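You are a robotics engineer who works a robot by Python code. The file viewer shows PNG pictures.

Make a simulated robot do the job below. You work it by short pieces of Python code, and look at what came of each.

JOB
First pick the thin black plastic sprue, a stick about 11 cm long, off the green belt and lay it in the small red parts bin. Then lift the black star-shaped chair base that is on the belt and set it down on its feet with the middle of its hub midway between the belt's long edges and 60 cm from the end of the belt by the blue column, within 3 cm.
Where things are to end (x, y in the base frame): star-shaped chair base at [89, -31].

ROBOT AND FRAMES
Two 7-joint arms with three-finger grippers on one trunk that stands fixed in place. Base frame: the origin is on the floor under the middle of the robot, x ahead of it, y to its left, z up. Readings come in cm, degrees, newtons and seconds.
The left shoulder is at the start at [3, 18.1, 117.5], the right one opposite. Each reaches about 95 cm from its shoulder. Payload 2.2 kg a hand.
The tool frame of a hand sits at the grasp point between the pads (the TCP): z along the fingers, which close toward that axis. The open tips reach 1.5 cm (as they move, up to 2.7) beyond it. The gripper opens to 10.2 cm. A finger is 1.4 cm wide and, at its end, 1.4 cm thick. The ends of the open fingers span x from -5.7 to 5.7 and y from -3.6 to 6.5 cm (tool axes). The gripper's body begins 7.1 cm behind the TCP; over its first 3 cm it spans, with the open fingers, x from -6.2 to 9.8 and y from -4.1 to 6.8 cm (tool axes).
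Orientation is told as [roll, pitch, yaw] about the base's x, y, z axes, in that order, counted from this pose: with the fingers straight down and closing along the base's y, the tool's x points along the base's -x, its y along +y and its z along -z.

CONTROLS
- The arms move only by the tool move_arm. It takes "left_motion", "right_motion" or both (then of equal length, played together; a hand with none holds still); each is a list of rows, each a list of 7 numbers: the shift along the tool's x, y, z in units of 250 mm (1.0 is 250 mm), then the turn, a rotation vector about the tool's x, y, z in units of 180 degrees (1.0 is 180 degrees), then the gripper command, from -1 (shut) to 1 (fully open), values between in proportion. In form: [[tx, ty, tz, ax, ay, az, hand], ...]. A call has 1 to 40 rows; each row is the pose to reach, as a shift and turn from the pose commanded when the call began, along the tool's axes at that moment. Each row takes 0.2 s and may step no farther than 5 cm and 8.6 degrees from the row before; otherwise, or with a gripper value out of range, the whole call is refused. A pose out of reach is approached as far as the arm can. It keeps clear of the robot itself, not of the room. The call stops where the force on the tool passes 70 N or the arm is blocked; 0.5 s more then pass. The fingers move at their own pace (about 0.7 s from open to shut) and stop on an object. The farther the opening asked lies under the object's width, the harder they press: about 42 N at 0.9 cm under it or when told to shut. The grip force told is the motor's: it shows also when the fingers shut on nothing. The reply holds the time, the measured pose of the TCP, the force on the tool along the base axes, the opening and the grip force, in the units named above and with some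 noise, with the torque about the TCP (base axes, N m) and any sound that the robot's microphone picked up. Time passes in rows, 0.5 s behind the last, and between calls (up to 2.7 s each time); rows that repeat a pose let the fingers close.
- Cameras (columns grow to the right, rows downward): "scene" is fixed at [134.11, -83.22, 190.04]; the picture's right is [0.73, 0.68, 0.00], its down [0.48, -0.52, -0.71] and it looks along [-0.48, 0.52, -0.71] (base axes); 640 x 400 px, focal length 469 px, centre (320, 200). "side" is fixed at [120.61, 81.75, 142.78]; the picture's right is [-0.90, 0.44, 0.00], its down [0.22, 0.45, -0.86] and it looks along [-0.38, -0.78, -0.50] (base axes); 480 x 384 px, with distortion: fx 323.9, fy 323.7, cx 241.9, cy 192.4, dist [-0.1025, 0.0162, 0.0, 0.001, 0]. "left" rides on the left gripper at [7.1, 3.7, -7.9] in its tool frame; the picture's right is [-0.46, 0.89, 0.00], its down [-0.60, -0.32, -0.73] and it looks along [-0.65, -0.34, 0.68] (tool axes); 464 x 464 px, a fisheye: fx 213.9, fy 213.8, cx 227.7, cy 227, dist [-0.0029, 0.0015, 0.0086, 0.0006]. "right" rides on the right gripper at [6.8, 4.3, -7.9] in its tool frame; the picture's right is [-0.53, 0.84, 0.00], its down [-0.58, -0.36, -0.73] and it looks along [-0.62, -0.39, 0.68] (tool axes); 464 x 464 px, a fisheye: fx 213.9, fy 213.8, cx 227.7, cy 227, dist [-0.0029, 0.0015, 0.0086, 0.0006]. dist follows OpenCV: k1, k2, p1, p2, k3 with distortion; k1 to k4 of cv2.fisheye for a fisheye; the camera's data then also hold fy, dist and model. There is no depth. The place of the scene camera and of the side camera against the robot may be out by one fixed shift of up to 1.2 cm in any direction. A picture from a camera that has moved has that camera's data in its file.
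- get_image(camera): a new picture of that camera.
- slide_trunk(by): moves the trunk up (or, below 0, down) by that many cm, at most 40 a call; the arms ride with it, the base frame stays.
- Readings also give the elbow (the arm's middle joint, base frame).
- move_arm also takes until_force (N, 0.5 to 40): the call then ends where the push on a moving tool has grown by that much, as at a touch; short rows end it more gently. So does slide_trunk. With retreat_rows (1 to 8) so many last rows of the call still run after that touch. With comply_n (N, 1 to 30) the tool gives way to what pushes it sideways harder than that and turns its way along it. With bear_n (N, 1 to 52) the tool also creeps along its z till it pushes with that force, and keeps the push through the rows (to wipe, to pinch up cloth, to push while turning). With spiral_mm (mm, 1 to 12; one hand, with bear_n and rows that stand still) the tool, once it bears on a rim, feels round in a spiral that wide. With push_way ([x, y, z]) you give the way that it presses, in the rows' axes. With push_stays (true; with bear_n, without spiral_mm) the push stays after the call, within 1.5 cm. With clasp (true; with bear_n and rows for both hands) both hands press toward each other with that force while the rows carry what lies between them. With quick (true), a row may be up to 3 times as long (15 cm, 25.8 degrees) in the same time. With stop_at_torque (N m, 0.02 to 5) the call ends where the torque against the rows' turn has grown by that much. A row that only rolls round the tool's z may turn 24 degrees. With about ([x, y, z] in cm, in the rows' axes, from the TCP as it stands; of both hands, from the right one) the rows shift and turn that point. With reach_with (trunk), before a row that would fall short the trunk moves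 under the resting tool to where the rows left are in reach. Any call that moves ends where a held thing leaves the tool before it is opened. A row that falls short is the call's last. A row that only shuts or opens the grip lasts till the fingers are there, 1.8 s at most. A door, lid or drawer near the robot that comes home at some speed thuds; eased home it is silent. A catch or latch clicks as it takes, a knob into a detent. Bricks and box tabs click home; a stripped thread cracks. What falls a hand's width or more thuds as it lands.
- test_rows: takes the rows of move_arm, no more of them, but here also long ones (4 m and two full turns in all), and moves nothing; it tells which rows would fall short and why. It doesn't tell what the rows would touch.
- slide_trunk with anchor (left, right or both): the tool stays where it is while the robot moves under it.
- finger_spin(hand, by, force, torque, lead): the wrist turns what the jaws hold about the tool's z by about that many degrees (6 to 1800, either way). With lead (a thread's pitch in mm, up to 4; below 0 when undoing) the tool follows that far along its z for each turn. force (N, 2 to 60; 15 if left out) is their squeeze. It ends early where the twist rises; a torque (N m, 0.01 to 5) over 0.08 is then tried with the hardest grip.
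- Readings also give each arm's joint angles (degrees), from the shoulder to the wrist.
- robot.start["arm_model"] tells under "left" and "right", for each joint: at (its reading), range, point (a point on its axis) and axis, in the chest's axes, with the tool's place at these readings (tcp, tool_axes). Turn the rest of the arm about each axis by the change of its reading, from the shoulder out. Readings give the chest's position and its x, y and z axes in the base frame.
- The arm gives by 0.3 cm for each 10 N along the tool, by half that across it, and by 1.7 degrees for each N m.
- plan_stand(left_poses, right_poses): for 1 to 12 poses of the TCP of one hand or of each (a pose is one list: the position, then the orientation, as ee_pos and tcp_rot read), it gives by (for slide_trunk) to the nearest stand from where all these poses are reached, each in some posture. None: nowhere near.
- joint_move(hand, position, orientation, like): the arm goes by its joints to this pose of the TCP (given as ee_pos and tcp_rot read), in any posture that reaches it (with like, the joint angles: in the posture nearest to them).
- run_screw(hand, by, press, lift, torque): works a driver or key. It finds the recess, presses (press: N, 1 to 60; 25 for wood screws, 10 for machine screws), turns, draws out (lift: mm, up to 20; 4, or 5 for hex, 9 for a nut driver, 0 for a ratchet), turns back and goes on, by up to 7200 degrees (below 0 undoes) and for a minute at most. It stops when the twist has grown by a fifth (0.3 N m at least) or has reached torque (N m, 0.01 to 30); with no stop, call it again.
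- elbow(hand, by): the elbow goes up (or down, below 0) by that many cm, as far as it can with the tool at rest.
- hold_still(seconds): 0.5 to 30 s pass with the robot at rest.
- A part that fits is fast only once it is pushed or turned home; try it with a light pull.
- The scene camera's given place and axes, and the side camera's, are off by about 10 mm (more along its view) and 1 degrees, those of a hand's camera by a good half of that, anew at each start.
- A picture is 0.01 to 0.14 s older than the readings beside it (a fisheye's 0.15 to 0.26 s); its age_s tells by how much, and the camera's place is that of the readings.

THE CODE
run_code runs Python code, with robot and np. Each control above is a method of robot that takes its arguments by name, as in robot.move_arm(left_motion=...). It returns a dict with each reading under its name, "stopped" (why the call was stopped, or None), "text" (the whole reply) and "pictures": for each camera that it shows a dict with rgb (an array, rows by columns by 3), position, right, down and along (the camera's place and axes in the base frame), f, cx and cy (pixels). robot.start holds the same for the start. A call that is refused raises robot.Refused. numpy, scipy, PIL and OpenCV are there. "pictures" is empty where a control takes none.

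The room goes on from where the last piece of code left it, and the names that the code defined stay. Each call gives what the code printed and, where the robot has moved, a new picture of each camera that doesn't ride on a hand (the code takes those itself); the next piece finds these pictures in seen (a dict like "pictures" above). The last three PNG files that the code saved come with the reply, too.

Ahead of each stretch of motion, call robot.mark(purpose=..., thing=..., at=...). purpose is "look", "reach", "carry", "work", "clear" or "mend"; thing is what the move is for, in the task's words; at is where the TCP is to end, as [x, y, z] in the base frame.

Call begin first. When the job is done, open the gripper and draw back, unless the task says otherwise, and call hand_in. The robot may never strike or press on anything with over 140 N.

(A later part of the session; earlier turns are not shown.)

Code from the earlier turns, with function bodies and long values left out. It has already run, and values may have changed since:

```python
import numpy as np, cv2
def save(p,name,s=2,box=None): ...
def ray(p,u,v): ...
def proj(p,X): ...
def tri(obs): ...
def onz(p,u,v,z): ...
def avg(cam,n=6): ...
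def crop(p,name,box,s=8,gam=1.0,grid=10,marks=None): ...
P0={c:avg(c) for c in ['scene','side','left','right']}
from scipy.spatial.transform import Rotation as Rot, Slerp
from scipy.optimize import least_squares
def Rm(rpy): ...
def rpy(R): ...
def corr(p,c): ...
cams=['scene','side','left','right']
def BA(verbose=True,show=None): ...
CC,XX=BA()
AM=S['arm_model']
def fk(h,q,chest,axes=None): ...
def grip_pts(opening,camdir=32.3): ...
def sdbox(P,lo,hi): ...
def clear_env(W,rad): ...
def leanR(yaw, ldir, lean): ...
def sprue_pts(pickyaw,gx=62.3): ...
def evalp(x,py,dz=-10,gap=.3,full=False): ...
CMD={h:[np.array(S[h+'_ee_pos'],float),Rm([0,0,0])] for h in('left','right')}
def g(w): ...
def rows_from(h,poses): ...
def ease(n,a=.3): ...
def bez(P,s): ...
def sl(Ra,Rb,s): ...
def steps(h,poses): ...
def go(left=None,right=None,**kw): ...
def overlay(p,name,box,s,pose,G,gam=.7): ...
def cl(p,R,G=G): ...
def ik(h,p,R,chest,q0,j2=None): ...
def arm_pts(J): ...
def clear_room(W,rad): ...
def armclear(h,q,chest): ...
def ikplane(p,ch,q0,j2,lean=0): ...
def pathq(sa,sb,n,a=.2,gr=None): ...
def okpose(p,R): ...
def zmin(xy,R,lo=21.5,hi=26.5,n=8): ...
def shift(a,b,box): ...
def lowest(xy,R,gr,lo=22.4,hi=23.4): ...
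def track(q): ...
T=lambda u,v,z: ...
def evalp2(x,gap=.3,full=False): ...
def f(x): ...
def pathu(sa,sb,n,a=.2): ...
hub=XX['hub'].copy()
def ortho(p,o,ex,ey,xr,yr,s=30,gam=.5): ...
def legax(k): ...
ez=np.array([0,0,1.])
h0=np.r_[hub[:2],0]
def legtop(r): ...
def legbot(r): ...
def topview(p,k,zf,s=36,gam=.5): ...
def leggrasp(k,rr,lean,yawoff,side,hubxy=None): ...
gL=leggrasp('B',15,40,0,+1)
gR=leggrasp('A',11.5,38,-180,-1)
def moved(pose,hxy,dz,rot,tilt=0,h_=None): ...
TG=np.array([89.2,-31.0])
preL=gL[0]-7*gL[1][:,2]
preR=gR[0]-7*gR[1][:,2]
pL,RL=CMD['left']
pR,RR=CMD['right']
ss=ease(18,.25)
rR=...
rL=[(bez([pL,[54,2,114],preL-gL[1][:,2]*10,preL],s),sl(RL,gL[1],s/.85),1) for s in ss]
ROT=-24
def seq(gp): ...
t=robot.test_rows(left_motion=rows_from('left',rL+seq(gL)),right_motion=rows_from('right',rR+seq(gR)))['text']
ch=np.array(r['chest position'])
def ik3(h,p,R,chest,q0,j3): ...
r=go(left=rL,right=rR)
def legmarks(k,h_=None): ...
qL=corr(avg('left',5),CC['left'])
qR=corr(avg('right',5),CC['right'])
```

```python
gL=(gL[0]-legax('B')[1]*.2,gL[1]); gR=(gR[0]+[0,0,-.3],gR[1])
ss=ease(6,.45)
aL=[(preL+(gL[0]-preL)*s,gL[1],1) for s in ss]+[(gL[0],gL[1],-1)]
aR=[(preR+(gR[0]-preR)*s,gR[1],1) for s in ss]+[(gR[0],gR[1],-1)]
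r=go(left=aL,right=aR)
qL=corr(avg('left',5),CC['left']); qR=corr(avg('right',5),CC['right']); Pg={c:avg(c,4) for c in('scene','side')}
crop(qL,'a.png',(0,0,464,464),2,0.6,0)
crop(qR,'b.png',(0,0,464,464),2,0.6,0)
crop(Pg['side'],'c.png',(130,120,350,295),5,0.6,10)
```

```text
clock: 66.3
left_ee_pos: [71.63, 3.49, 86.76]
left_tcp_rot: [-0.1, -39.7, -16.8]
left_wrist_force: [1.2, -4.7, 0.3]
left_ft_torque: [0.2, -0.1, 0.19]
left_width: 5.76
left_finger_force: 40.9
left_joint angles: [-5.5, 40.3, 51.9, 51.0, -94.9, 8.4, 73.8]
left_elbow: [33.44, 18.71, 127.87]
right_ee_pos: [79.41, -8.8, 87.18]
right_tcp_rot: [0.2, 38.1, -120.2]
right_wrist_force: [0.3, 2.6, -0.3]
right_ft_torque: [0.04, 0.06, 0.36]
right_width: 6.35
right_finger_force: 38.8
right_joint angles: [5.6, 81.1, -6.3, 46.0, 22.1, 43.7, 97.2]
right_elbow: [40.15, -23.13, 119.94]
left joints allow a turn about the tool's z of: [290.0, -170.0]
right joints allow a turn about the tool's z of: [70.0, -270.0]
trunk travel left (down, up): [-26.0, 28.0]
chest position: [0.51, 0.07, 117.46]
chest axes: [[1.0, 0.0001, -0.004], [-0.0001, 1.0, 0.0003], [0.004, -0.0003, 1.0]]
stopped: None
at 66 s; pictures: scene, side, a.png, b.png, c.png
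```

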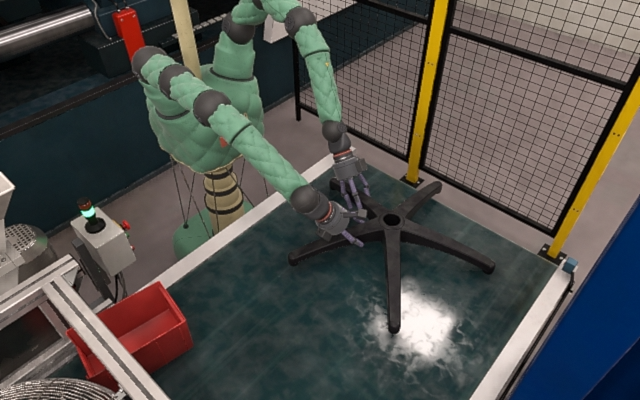

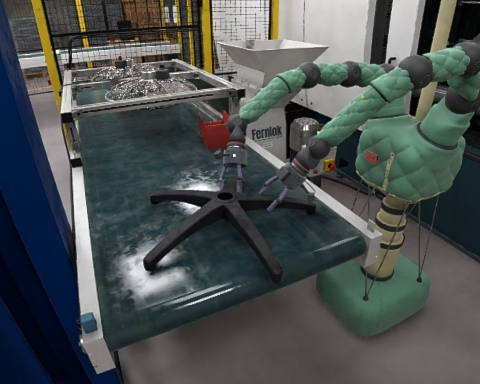

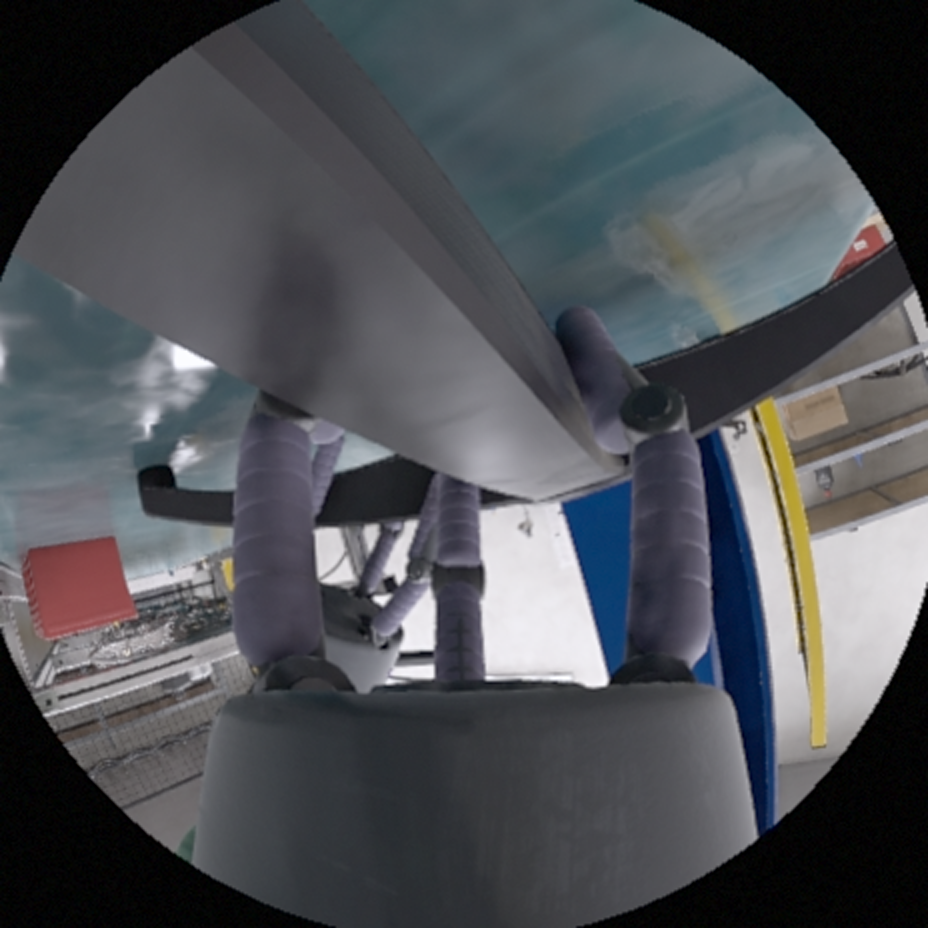

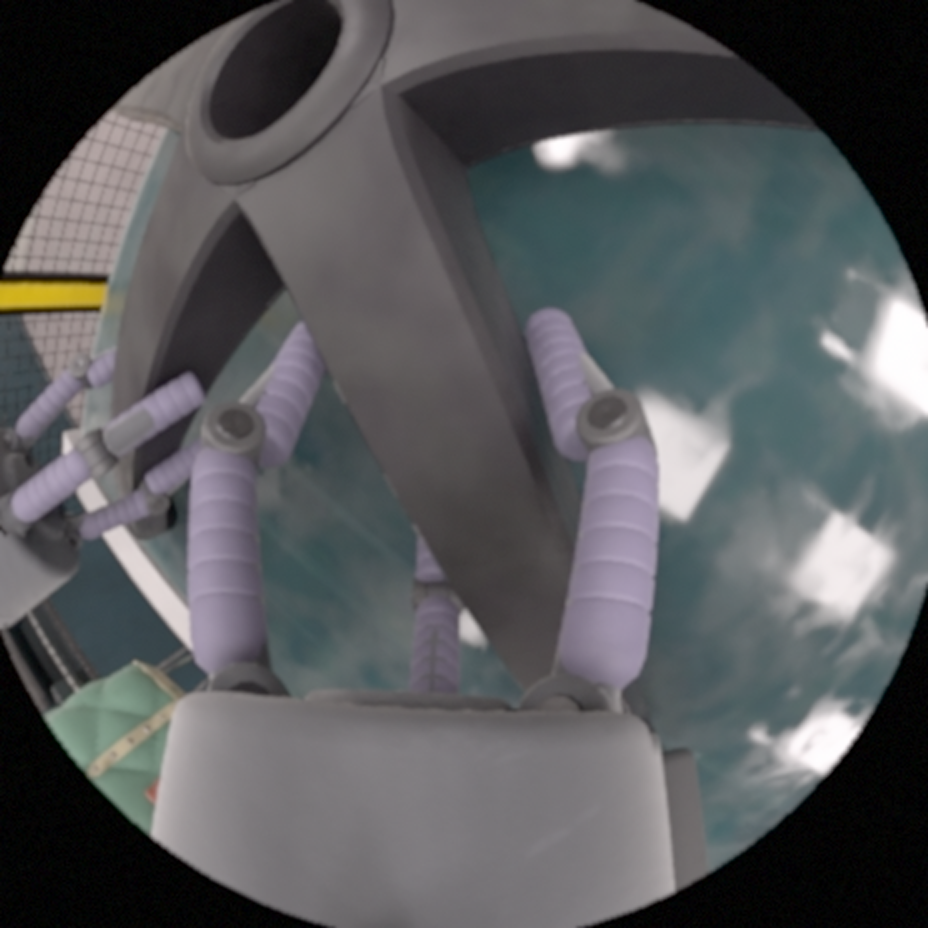

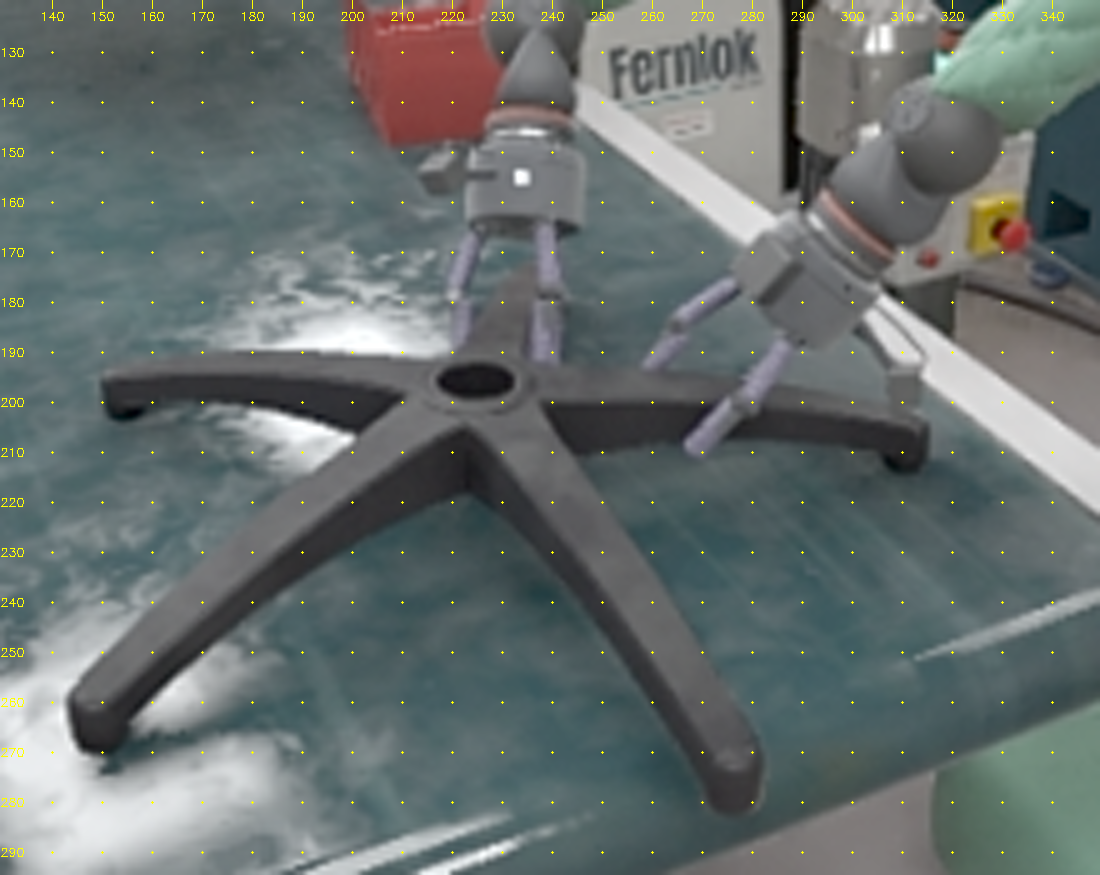

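```python
TAX=np.array([.535,-.845,0])
def mv(pose,hxy,dz,rot,tiltvec):
    c=h0+[0,0,87]; Rz=Rot.from_euler('z',rot,degrees=True).as_matrix()@Rot.from_rotvec(np.radians(tiltvec)).as_matrix()
    return np.r_[hxy,87+dz]+Rz@(pose[0]-c),Rz@pose[1],-1
st=[(h0[:2],5*s,0,TAX*1.5*min(1,s*2)) for s in ease(8,.45)]
robot.mark(purpose='carry',thing='black star-shaped chair base',at=mv(gR,TG,0,ROT,TAX*0)[0].round(1).tolist())
r=go(left=[mv(gL,*x) for x in st],right=[mv(gR,*x) for x in st])
Pl={c:corr(avg(c,5),CC[c]) for c in cams}
mk=[mv((XX[k],np.eye(3)),h0[:2],5,0,TAX*0)[0] for k in['hub',*'ABCDE']]
crop(Pl['scene'],'a.png',(270,150,520,345),5,0.6,10,marks=mk)
crop(Pl['right'],'b.png',(0,0,464,464),2,0.6,0)
crop(Pl['side'],'c.png',(130,120,350,295),6,0.6,10,marks=mk)
```

```text
clock: 68.4
left_ee_pos: [71.52, 3.62, 91.06]
left_tcp_rot: [0.2, -39.4, -17.0]
left_wrist_force: [-0.5, -3.3, -6.2]
left_ft_torque: [-0.29, 0.85, 0.07]
left_width: 5.8
left_finger_force: 41.5
left_joint angles: [-7.3, 38.5, 41.8, 63.1, -93.0, 9.9, 73.3]
left_elbow: [33.52, 19.39, 132.15]
right_ee_pos: [79.19, -8.77, 91.18]
right_tcp_rot: [-0.6, 37.9, -121.6]
right_wrist_force: [-0.3, 2.7, -8.2]
right_ft_torque: [-0.34, 0.77, -0.33]
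right_width: 6.35
right_finger_force: 38.6
right_joint angles: [4.4, 74.8, -5.8, 51.6, 21.3, 43.4, 100.0]
right_elbow: [39.72, -23.31, 124.23]
left joints allow a turn about the tool's z of: [280.0, -160.0]
right joints allow a turn about the tool's z of: [70.0, -270.0]
trunk travel left (down, up): [-26.0, 28.0]
chest position: [0.76, 0.05, 117.41]
chest axes: [[1.0, 0.0, -0.0061], [0.0, 1.0, 0.0003], [0.0061, -0.0003, 1.0]]
stopped: None
at 68 s; pictures: scene, side, a.png, b.png, c.png
```

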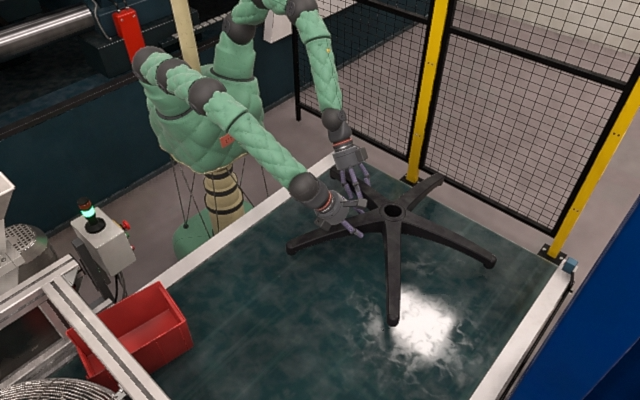

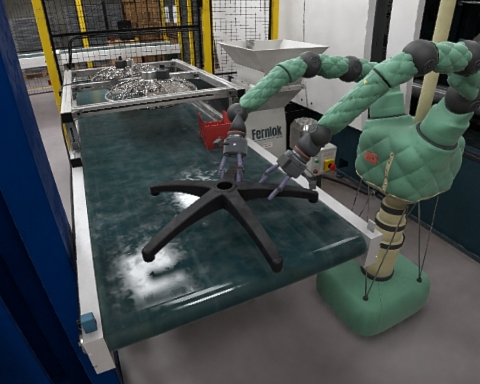

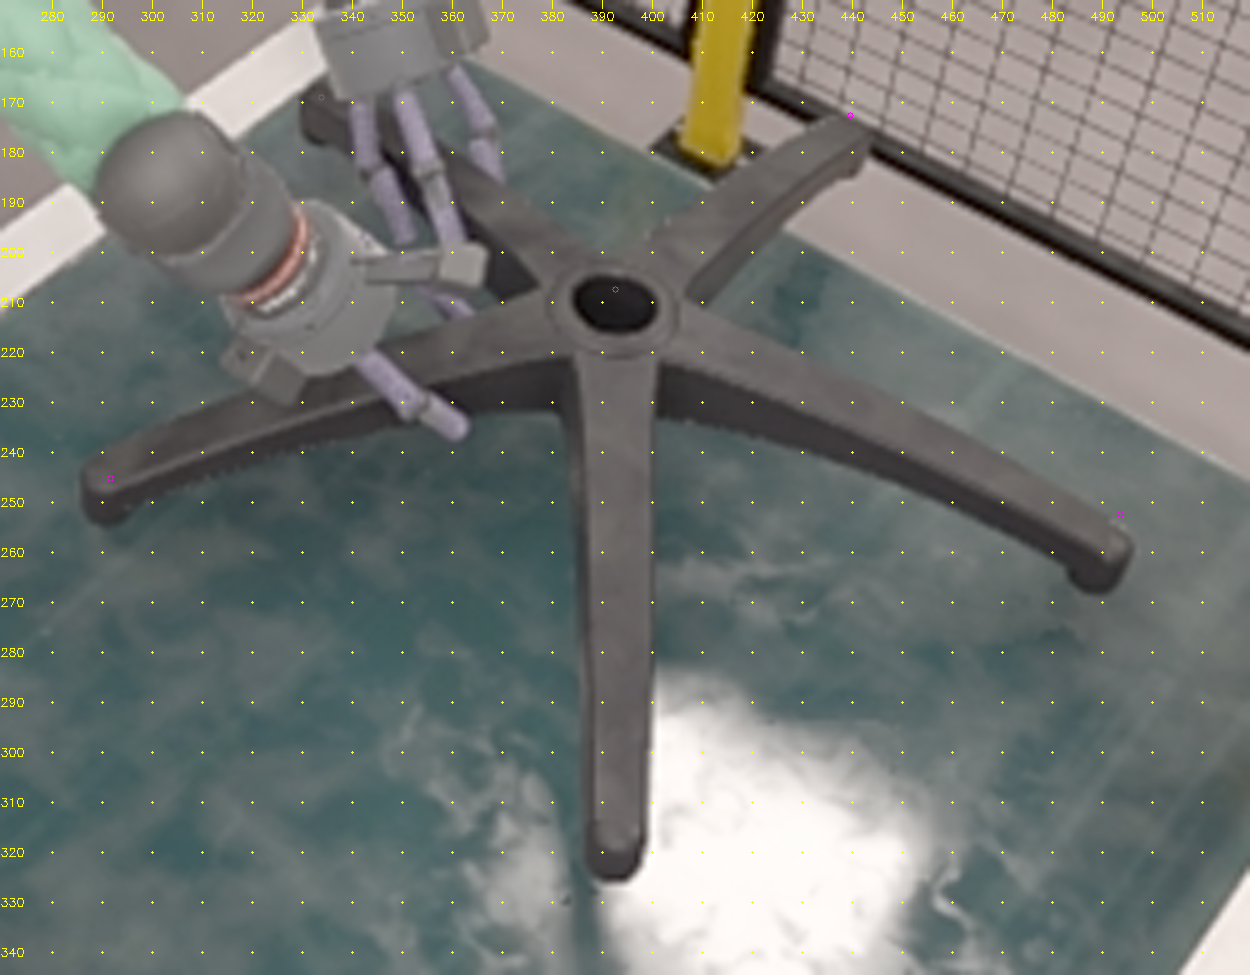

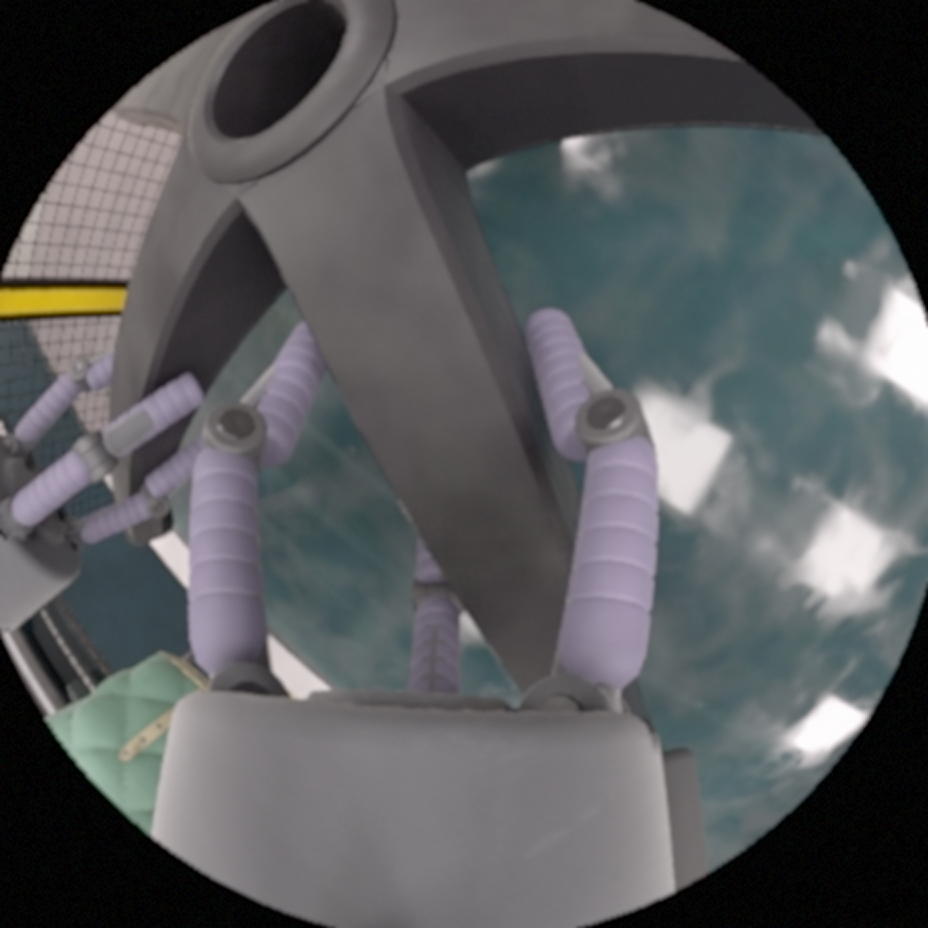

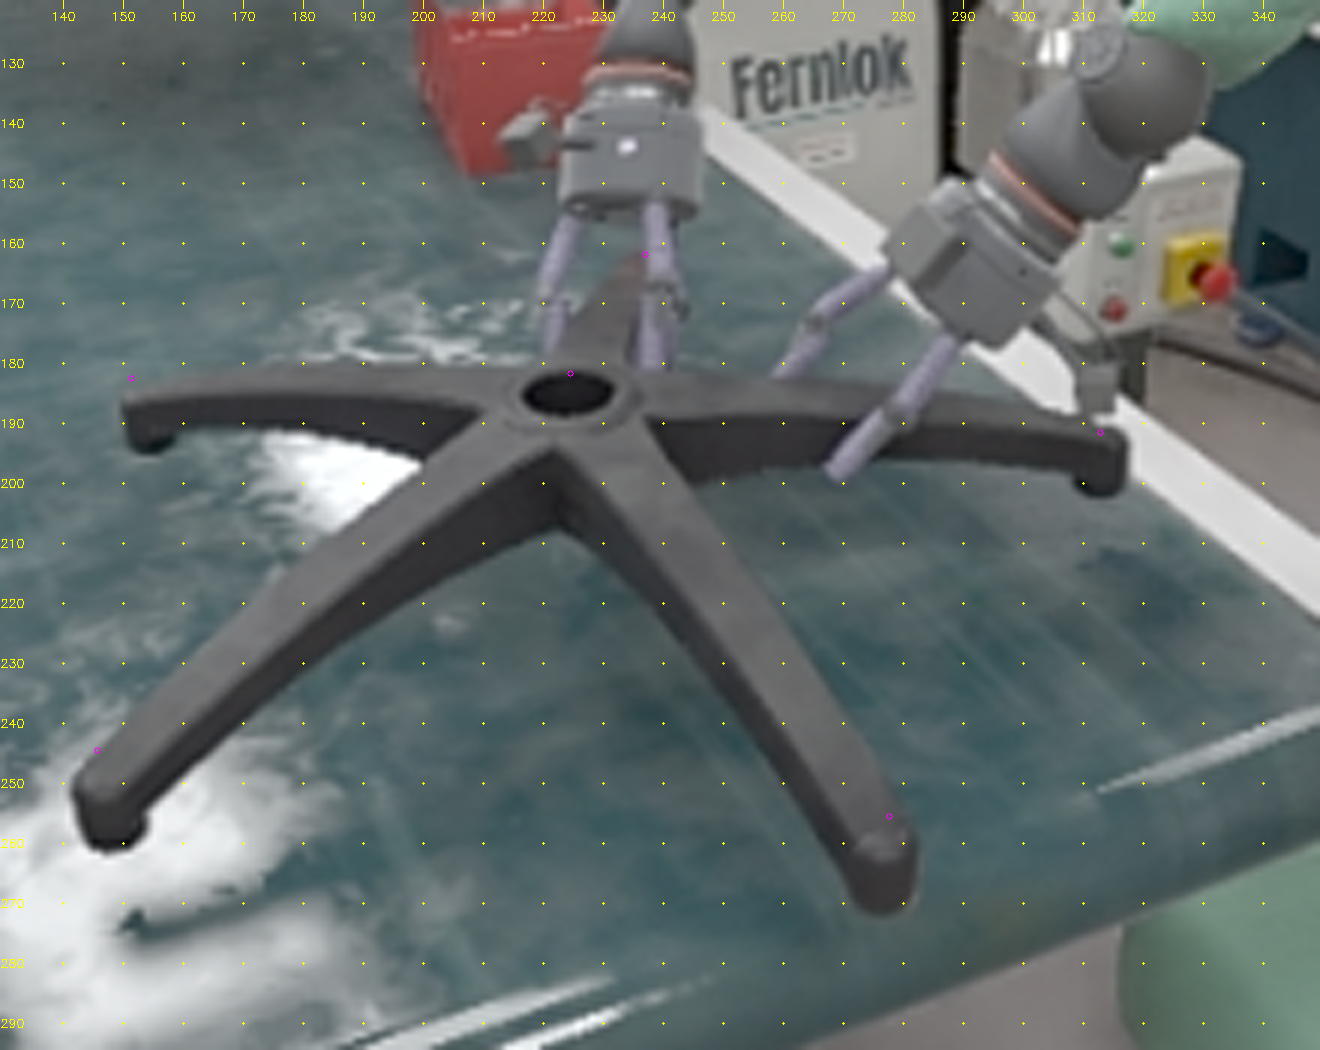

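```python
print('D',tri([(Pl['scene'],490.7,258.3),(Pl['side'],146.8,251)]),'hub',tri([(Pl['scene'],392.5,210.3),(Pl['side'],224,185.2)]))
TG=np.array([89.3,-31.0])
st=[(h0[:2]+(TG-h0[:2])*s,float(bez([5,7.5,7.5,3.6],s)),ROT*s,TAX*(1.5+2.1*min(1,s/.3))) for s in ease(24,.3)]
cL=[mv(gL,*x) for x in st]; cR=[mv(gR,*x) for x in st]; print(steps('left',cL),steps('right',cR))
fin=[(TG,1.2,ROT,TAX*3.6),(TG,0,ROT,TAX*0)]
t=robot.test_rows(left_motion=rows_from('left',cL+[mv(gL,*x) for x in fin]),right_motion=rows_from('right',cR+[mv(gR,*x) for x in fin]))['text']; print(t)
if t.startswith('every'):
    r=go(left=cL,right=cR)
    Pl={c:corr(avg(c,5),CC[c]) for c in cams}
    mk=[mv((XX[k],np.eye(3)),TG,2.45,ROT,TAX*0)[0] for k in['hub',*'ABCDE']]
    crop(Pl['scene'],'a.png',(180,170,480,400),4.5,0.6,10,marks=mk)
    crop(Pl['right'],'b.png',(0,0,464,464),2,0.6,0)
    crop(Pl['side'],'c.png',(90,100,290,240),6.5,0.6,10,marks=mk)
```

```text
D (array([114.29304149,  10.45953853,  85.93034701]), [0.07, 0.07]) hub (array([86.6962575 ,  0.22418294, 94.2419758 ]), [0.06, 0.06])
(np.float64(1.45), np.float64(1.33)) (np.float64(1.49), np.float64(1.33))
every row is in reach
clock: 73.8
left_ee_pos: [77.01, -21.98, 89.6]
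left_tcp_rot: [2.1, -41.1, -41.4]
left_wrist_force: [1.4, -1.9, -4.5]
left_ft_torque: [-0.13, 0.87, 0.25]
left_width: 5.83
left_finger_force: 41.6
left_joint angles: [-22.3, 90.4, -11.0, 51.3, -15.0, 17.8, -11.2]
left_elbow: [38.1, 4.61, 121.94]
right_ee_pos: [79.01, -36.47, 89.74]
right_tcp_rot: [1.0, 39.7, -144.6]
right_wrist_force: [-0.6, 1.6, -10.6]
right_ft_torque: [-0.11, 0.78, -0.06]
right_width: 6.35
right_finger_force: 39.3
right_joint angles: [23.8, 70.1, -5.5, 49.9, 26.0, 39.6, 98.7]
right_elbow: [36.42, -35.67, 122.72]
left joints allow a turn about the tool's z of: [160.0, -180.0]
right joints allow a turn about the tool's z of: [70.0, -260.0]
trunk travel left (down, up): [-26.0, 28.0]
chest position: [0.81, -0.34, 117.46]
chest axes: [[1.0, 0.0, -0.0062], [0.0, 1.0, 0.0027], [0.0062, -0.0027, 1.0]]
stopped: None
at 74 s; pictures: scene, side, a.png, b.png, c.png
```

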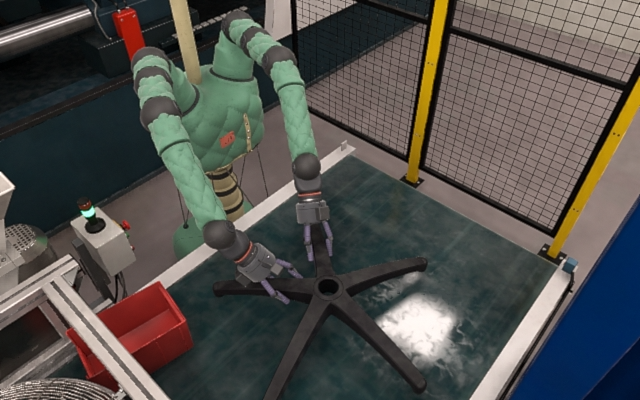

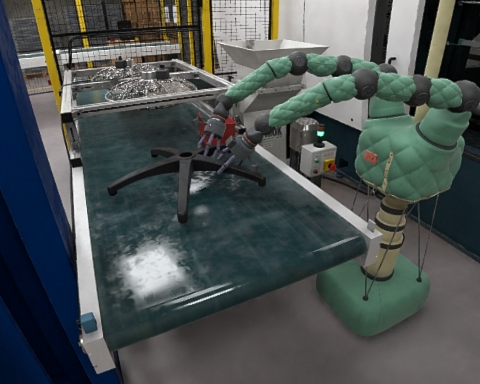

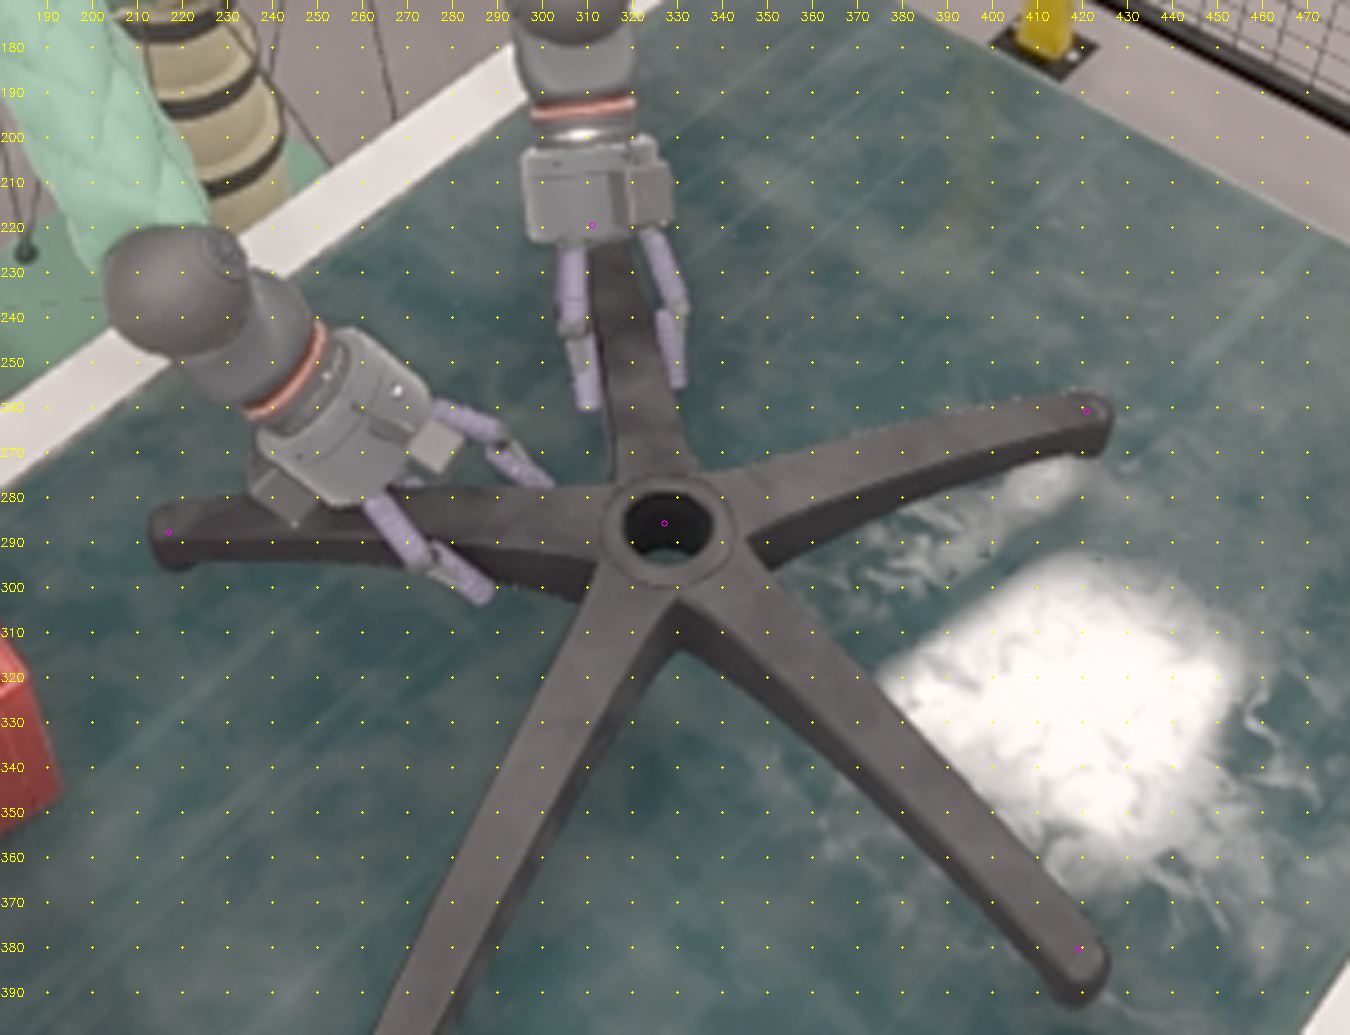

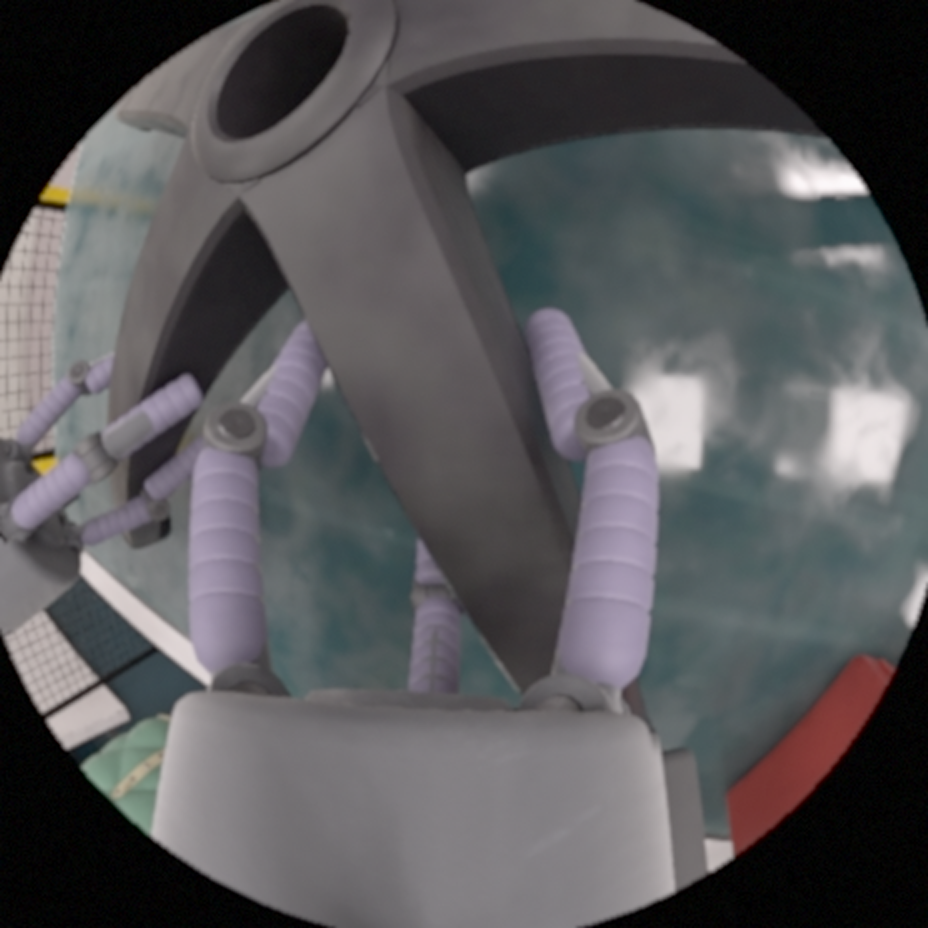

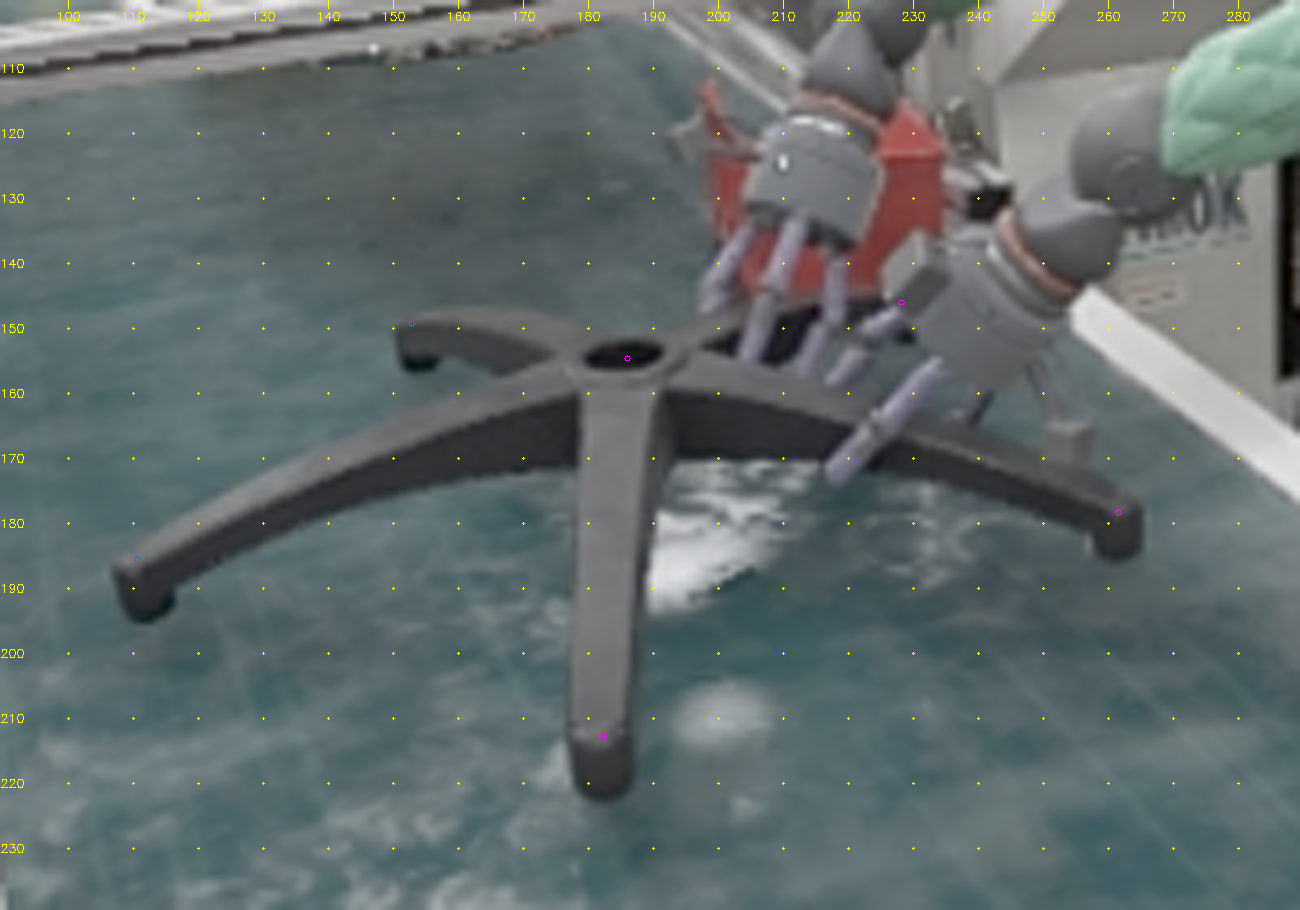

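```python
print(tri([(Pl['scene'],327.7,286.5),(Pl['side'],185.3,154)]))
T2=TG+[-.15,.1]
st=[(T2,dz,ROT,TAX*tl) for dz,tl in[(3.3,3.6),(2.7,3.6),(2.1,3.6),(1.6,3.6),(1.2,3.5),(.85,2.8),(.5,1.9),(.25,1.0),(.1,.6)]]
r=go(left=[mv(gL,*x) for x in st],right=[mv(gR,*x) for x in st])
```

```text
(array([ 89.57479064, -31.15711161,  93.06303551]), [0.03, 0.03])
clock: 75.9
left_ee_pos: [76.95, -22.14, 87.04]
left_tcp_rot: [1.9, -41.2, -41.6]
left_wrist_force: [-5.8, -4.8, -0.6]
left_ft_torque: [0.09, -1.05, 0.53]
left_width: 5.71
left_finger_force: 39.3
left_joint angles: [-21.4, 94.1, -10.6, 47.3, -12.5, 17.4, -14.4]
left_elbow: [38.29, 4.52, 119.46]
right_ee_pos: [79.22, -36.58, 87.37]
right_tcp_rot: [1.5, 39.0, -143.6]
right_wrist_force: [-2.7, 6.6, -5.7]
right_ft_torque: [-0.13, -1.4, 0.05]
right_width: 6.27
right_finger_force: 36.9
right_joint angles: [24.3, 74.3, -5.8, 45.6, 25.0, 40.5, 98.5]
right_elbow: [36.52, -35.38, 120.17]
left joints allow a turn about the tool's z of: [150.0, -190.0]
right joints allow a turn about the tool's z of: [70.0, -270.0]
trunk travel left (down, up): [-26.0, 28.0]
chest position: [0.51, -0.22, 117.4]
chest axes: [[1.0, 0.0, -0.0046], [0.0, 1.0, 0.0022], [0.0046, -0.0022, 1.0]]
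stopped: None
at 76 s; pictures: scene, side
```

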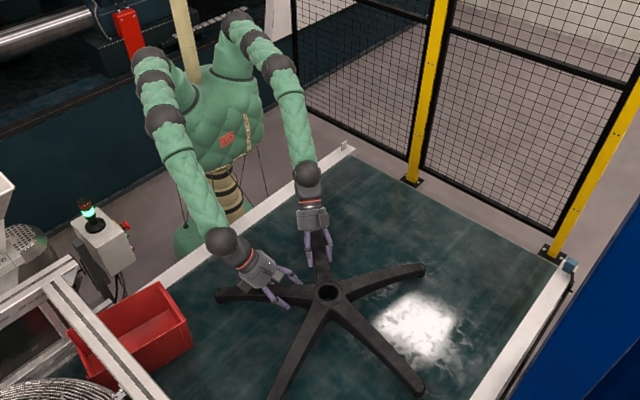

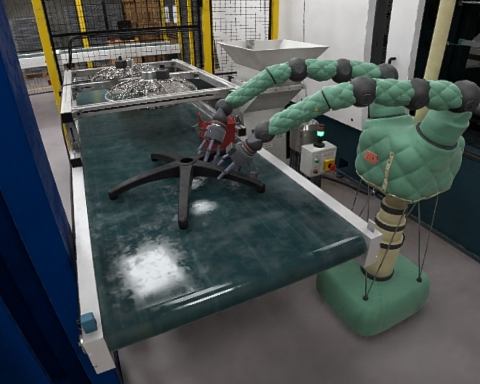

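```python
x=(T2,-.15,ROT,TAX*.9)
eL=mv(gL,*x); eR=mv(gR,*x)
endL=eL[0]-eL[1][:,2]*17+[0,0,5]; endR=eR[0]-eR[1][:,2]*15+[-4,3,6]
r=go(left=[eL],right=[eR])
robot.mark(purpose='clear',thing='black star-shaped chair base',at=endR.round(1).tolist())
r=go(left=[(eL[0],eL[1],1)],right=[(eR[0],eR[1],1)])
ss=ease(9,.4)
bL=[(bez([eL[0],eL[0]-eL[1][:,2]*11,endL],s),eL[1],1) for s in ss]
bR=[(bez([eR[0],eR[0]-eR[1][:,2]*8,eR[0]-eR[1][:,2]*13,endR],s),eR[1],1) for s in ss]
t=robot.test_rows(left_motion=rows_from('left',bL),right_motion=rows_from('right',bR))['text']; print(t,steps('left',bL),steps('right',bR))
if t.startswith('every') and min(r['left_width'],r['right_width'])>9.5:
    r=go(left=bL,right=bR)
Pf={c:corr(avg(c,5),CC[c]) for c in cams}
crop(Pf['scene'],'a.png',(40,170,480,400),3,0.6,10,marks=[[89,-31,90.4]]+[XX[k] for k in('b1','b2','b3','b4')])
crop(Pf['right'],'b.png',(0,0,464,464),2,0.6,0)
crop(Pf['side'],'c.png',(90,100,350,240),5.2,0.6,10,marks=[[89,-31,90.4]])
```

```text
clock: 76.5
left_ee_pos: [77.08, -22.01, 86.9]
left_tcp_rot: [2.0, -41.3, -41.8]
left_wrist_force: [-4.6, -2.2, 1.8]
left_ft_torque: [-0.28, -0.63, -0.23]
left_width: 5.71
left_finger_force: 39.1
left_joint angles: [-21.3, 94.6, -10.7, 46.6, -12.1, 17.9, -15.1]
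left_elbow: [38.1, 4.17, 119.08]
right_ee_pos: [79.18, -36.44, 87.2]
right_tcp_rot: [1.4, 39.1, -143.7]
right_wrist_force: [-2.5, 5.4, -2.2]
right_ft_torque: [1.04, -0.69, 1.33]
right_width: 6.31
right_finger_force: 37.1
right_joint angles: [24.3, 74.6, -5.8, 45.2, 25.0, 40.6, 98.6]
right_elbow: [36.51, -35.09, 119.76]
left joints allow a turn about the tool's z of: [150.0, -190.0]
right joints allow a turn about the tool's z of: [70.0, -270.0]
trunk travel left (down, up): [-26.0, 28.0]
chest position: [0.48, -0.2, 117.41]
chest axes: [[1.0, -0.0001, -0.0043], [0.0001, 1.0, 0.0021], [0.0043, -0.0021, 1.0]]
stopped: None
clock: 79.3
left_ee_pos: [76.99, -22.01, 86.95]
left_tcp_rot: [0.8, -40.5, -41.4]
left_wrist_force: [0.1, -0.2, -0.9]
left_mean force: [-0.45, -0.33, -0.14]
left_ft_torque: [0.02, -0.03, 0.0]
left_width: 9.99
left_finger_force: 0.1
left_joint angles: [-21.2, 94.7, -10.8, 45.8, -9.4, 19.5, -17.5]
left_elbow: [38.21, 4.17, 119.17]
right_ee_pos: [79.27, -36.43, 87.26]
right_tcp_rot: [0.6, 38.8, -144.3]
right_wrist_force: [-0.9, 0.7, 0.6]
right_mean force: [0.14, 0.33, -1.58]
right_ft_torque: [0.0, 0.01, 0.01]
right_width: 10.01
right_finger_force: 0.0
right_joint angles: [24.3, 75.0, -6.0, 44.5, 24.4, 41.7, 99.6]
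right_elbow: [36.55, -35.11, 119.95]
left joints allow a turn about the tool's z of: [150.0, -190.0]
right joints allow a turn about the tool's z of: [70.0, -270.0]
trunk travel left (down, up): [-26.0, 28.0]
chest position: [0.51, -0.2, 117.4]
chest axes: [[1.0, 0.0, -0.0046], [0.0, 1.0, 0.0021], [0.0046, -0.0021, 1.0]]
stopped: None
every row is in reach (np.float64(3.31), np.float64(0.0)) (np.float64(3.23), np.float64(0.0))
clock: 81.5
left_ee_pos: [68.6, -14.5, 104.38]
left_tcp_rot: [0.9, -40.6, -41.4]
left_wrist_force: [0.9, 0.5, 0.1]
left_ft_torque: [-0.02, 0.01, -0.01]
left_width: 9.99
left_finger_force: 0.2
left_joint angles: [-23.2, 55.5, -4.4, 86.6, -20.2, 12.1, -4.9]
left_elbow: [32.6, 12.87, 140.11]
right_ee_pos: [67.4, -38.74, 104.46]
right_tcp_rot: [0.7, 38.8, -144.3]
right_wrist_force: [-0.5, -0.2, -1.0]
right_ft_torque: [-0.01, 0.0, -0.01]
right_width: 10.01
right_finger_force: 0.1
right_joint angles: [25.7, 37.0, -0.1, 81.3, 27.7, 37.9, 94.6]
right_elbow: [25.93, -37.85, 139.81]
left joints allow a turn about the tool's z of: [160.0, -180.0]
right joints allow a turn about the tool's z of: [70.0, -270.0]
trunk travel left (down, up): [-26.0, 28.0]
chest position: [0.43, -0.22, 117.43]
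chest axes: [[1.0, 0.0, -0.0038], [0.0, 1.0, 0.0017], [0.0038, -0.0017, 1.0]]
stopped: None
at 82 s; pictures: scene, side, a.png, b.png, c.png
```

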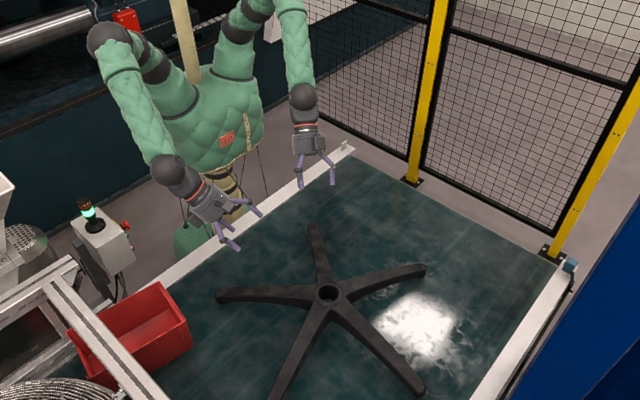

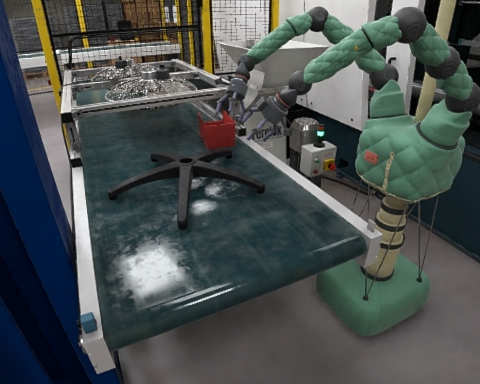

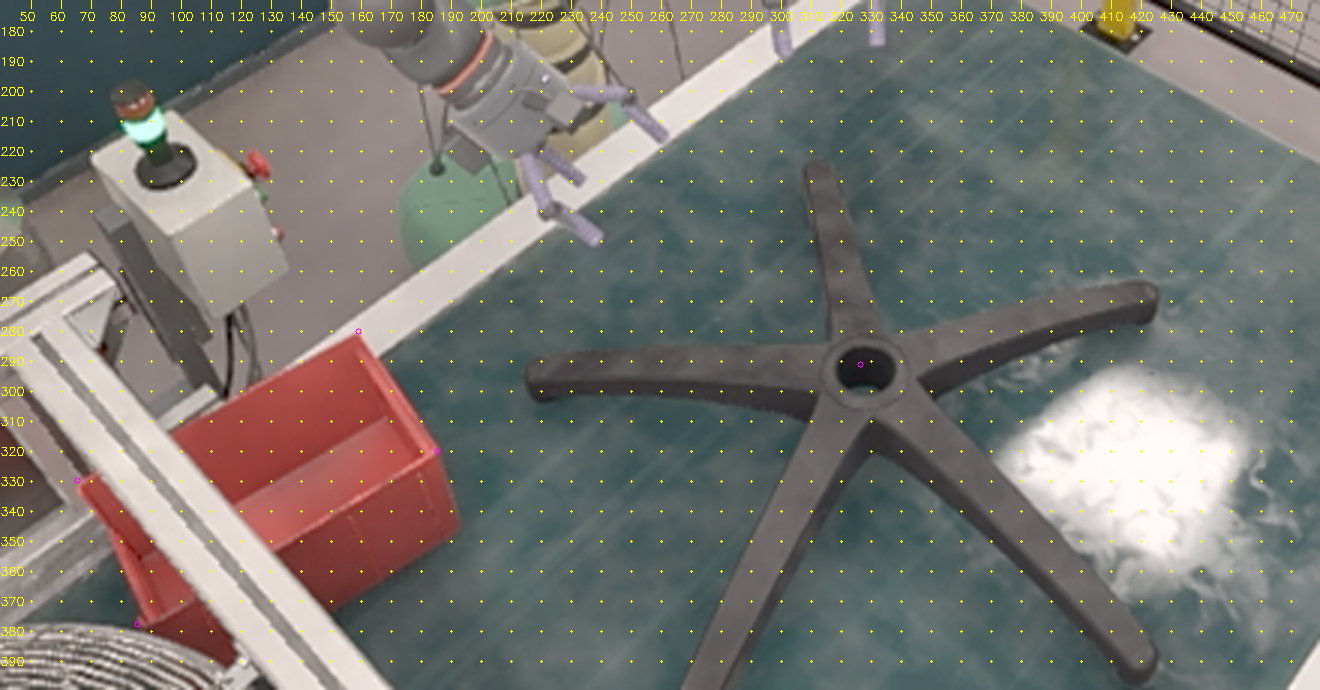

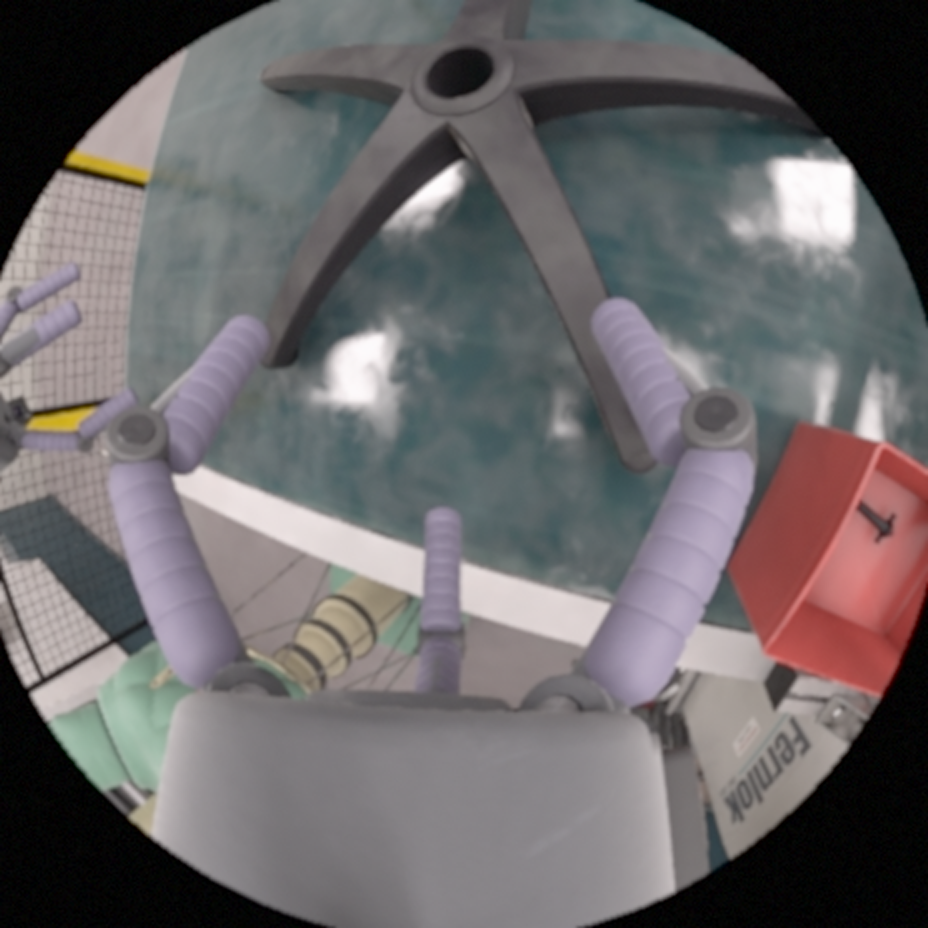

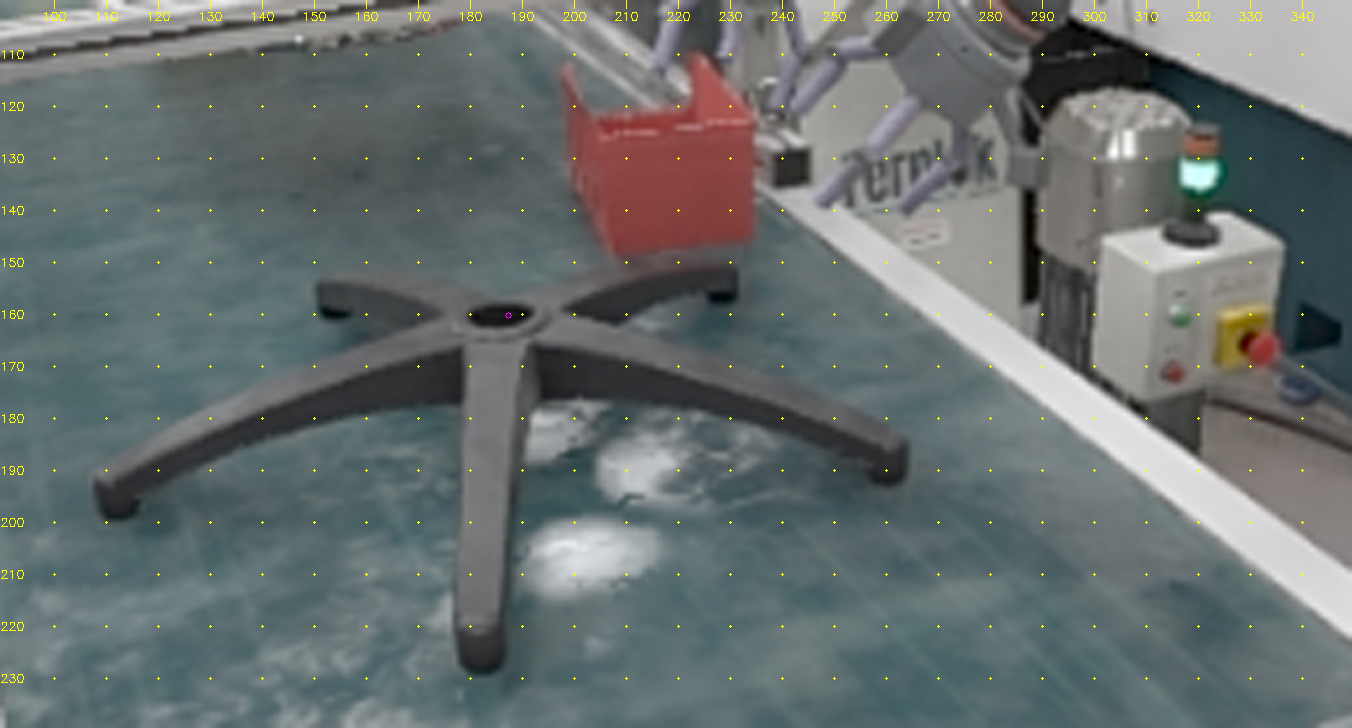

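```python
print(tri([(Pf['scene'],328,292.7),(Pf['side'],186,160),(Pf['right'],230,35.7)]))
print('bin shift px',shift(P0['scene'],Pf['scene'],(140,275,200,355)))
```

```text
(array([ 89.52090444, -31.1617768 ,  90.36339141]), [0.17, 0.14, 0.16])
bin shift px [-0.09 -0.  ]
at 82 s; pictures: none, as the robot has not moved
```

Request:
hand_in()

```text
Handed in.
```

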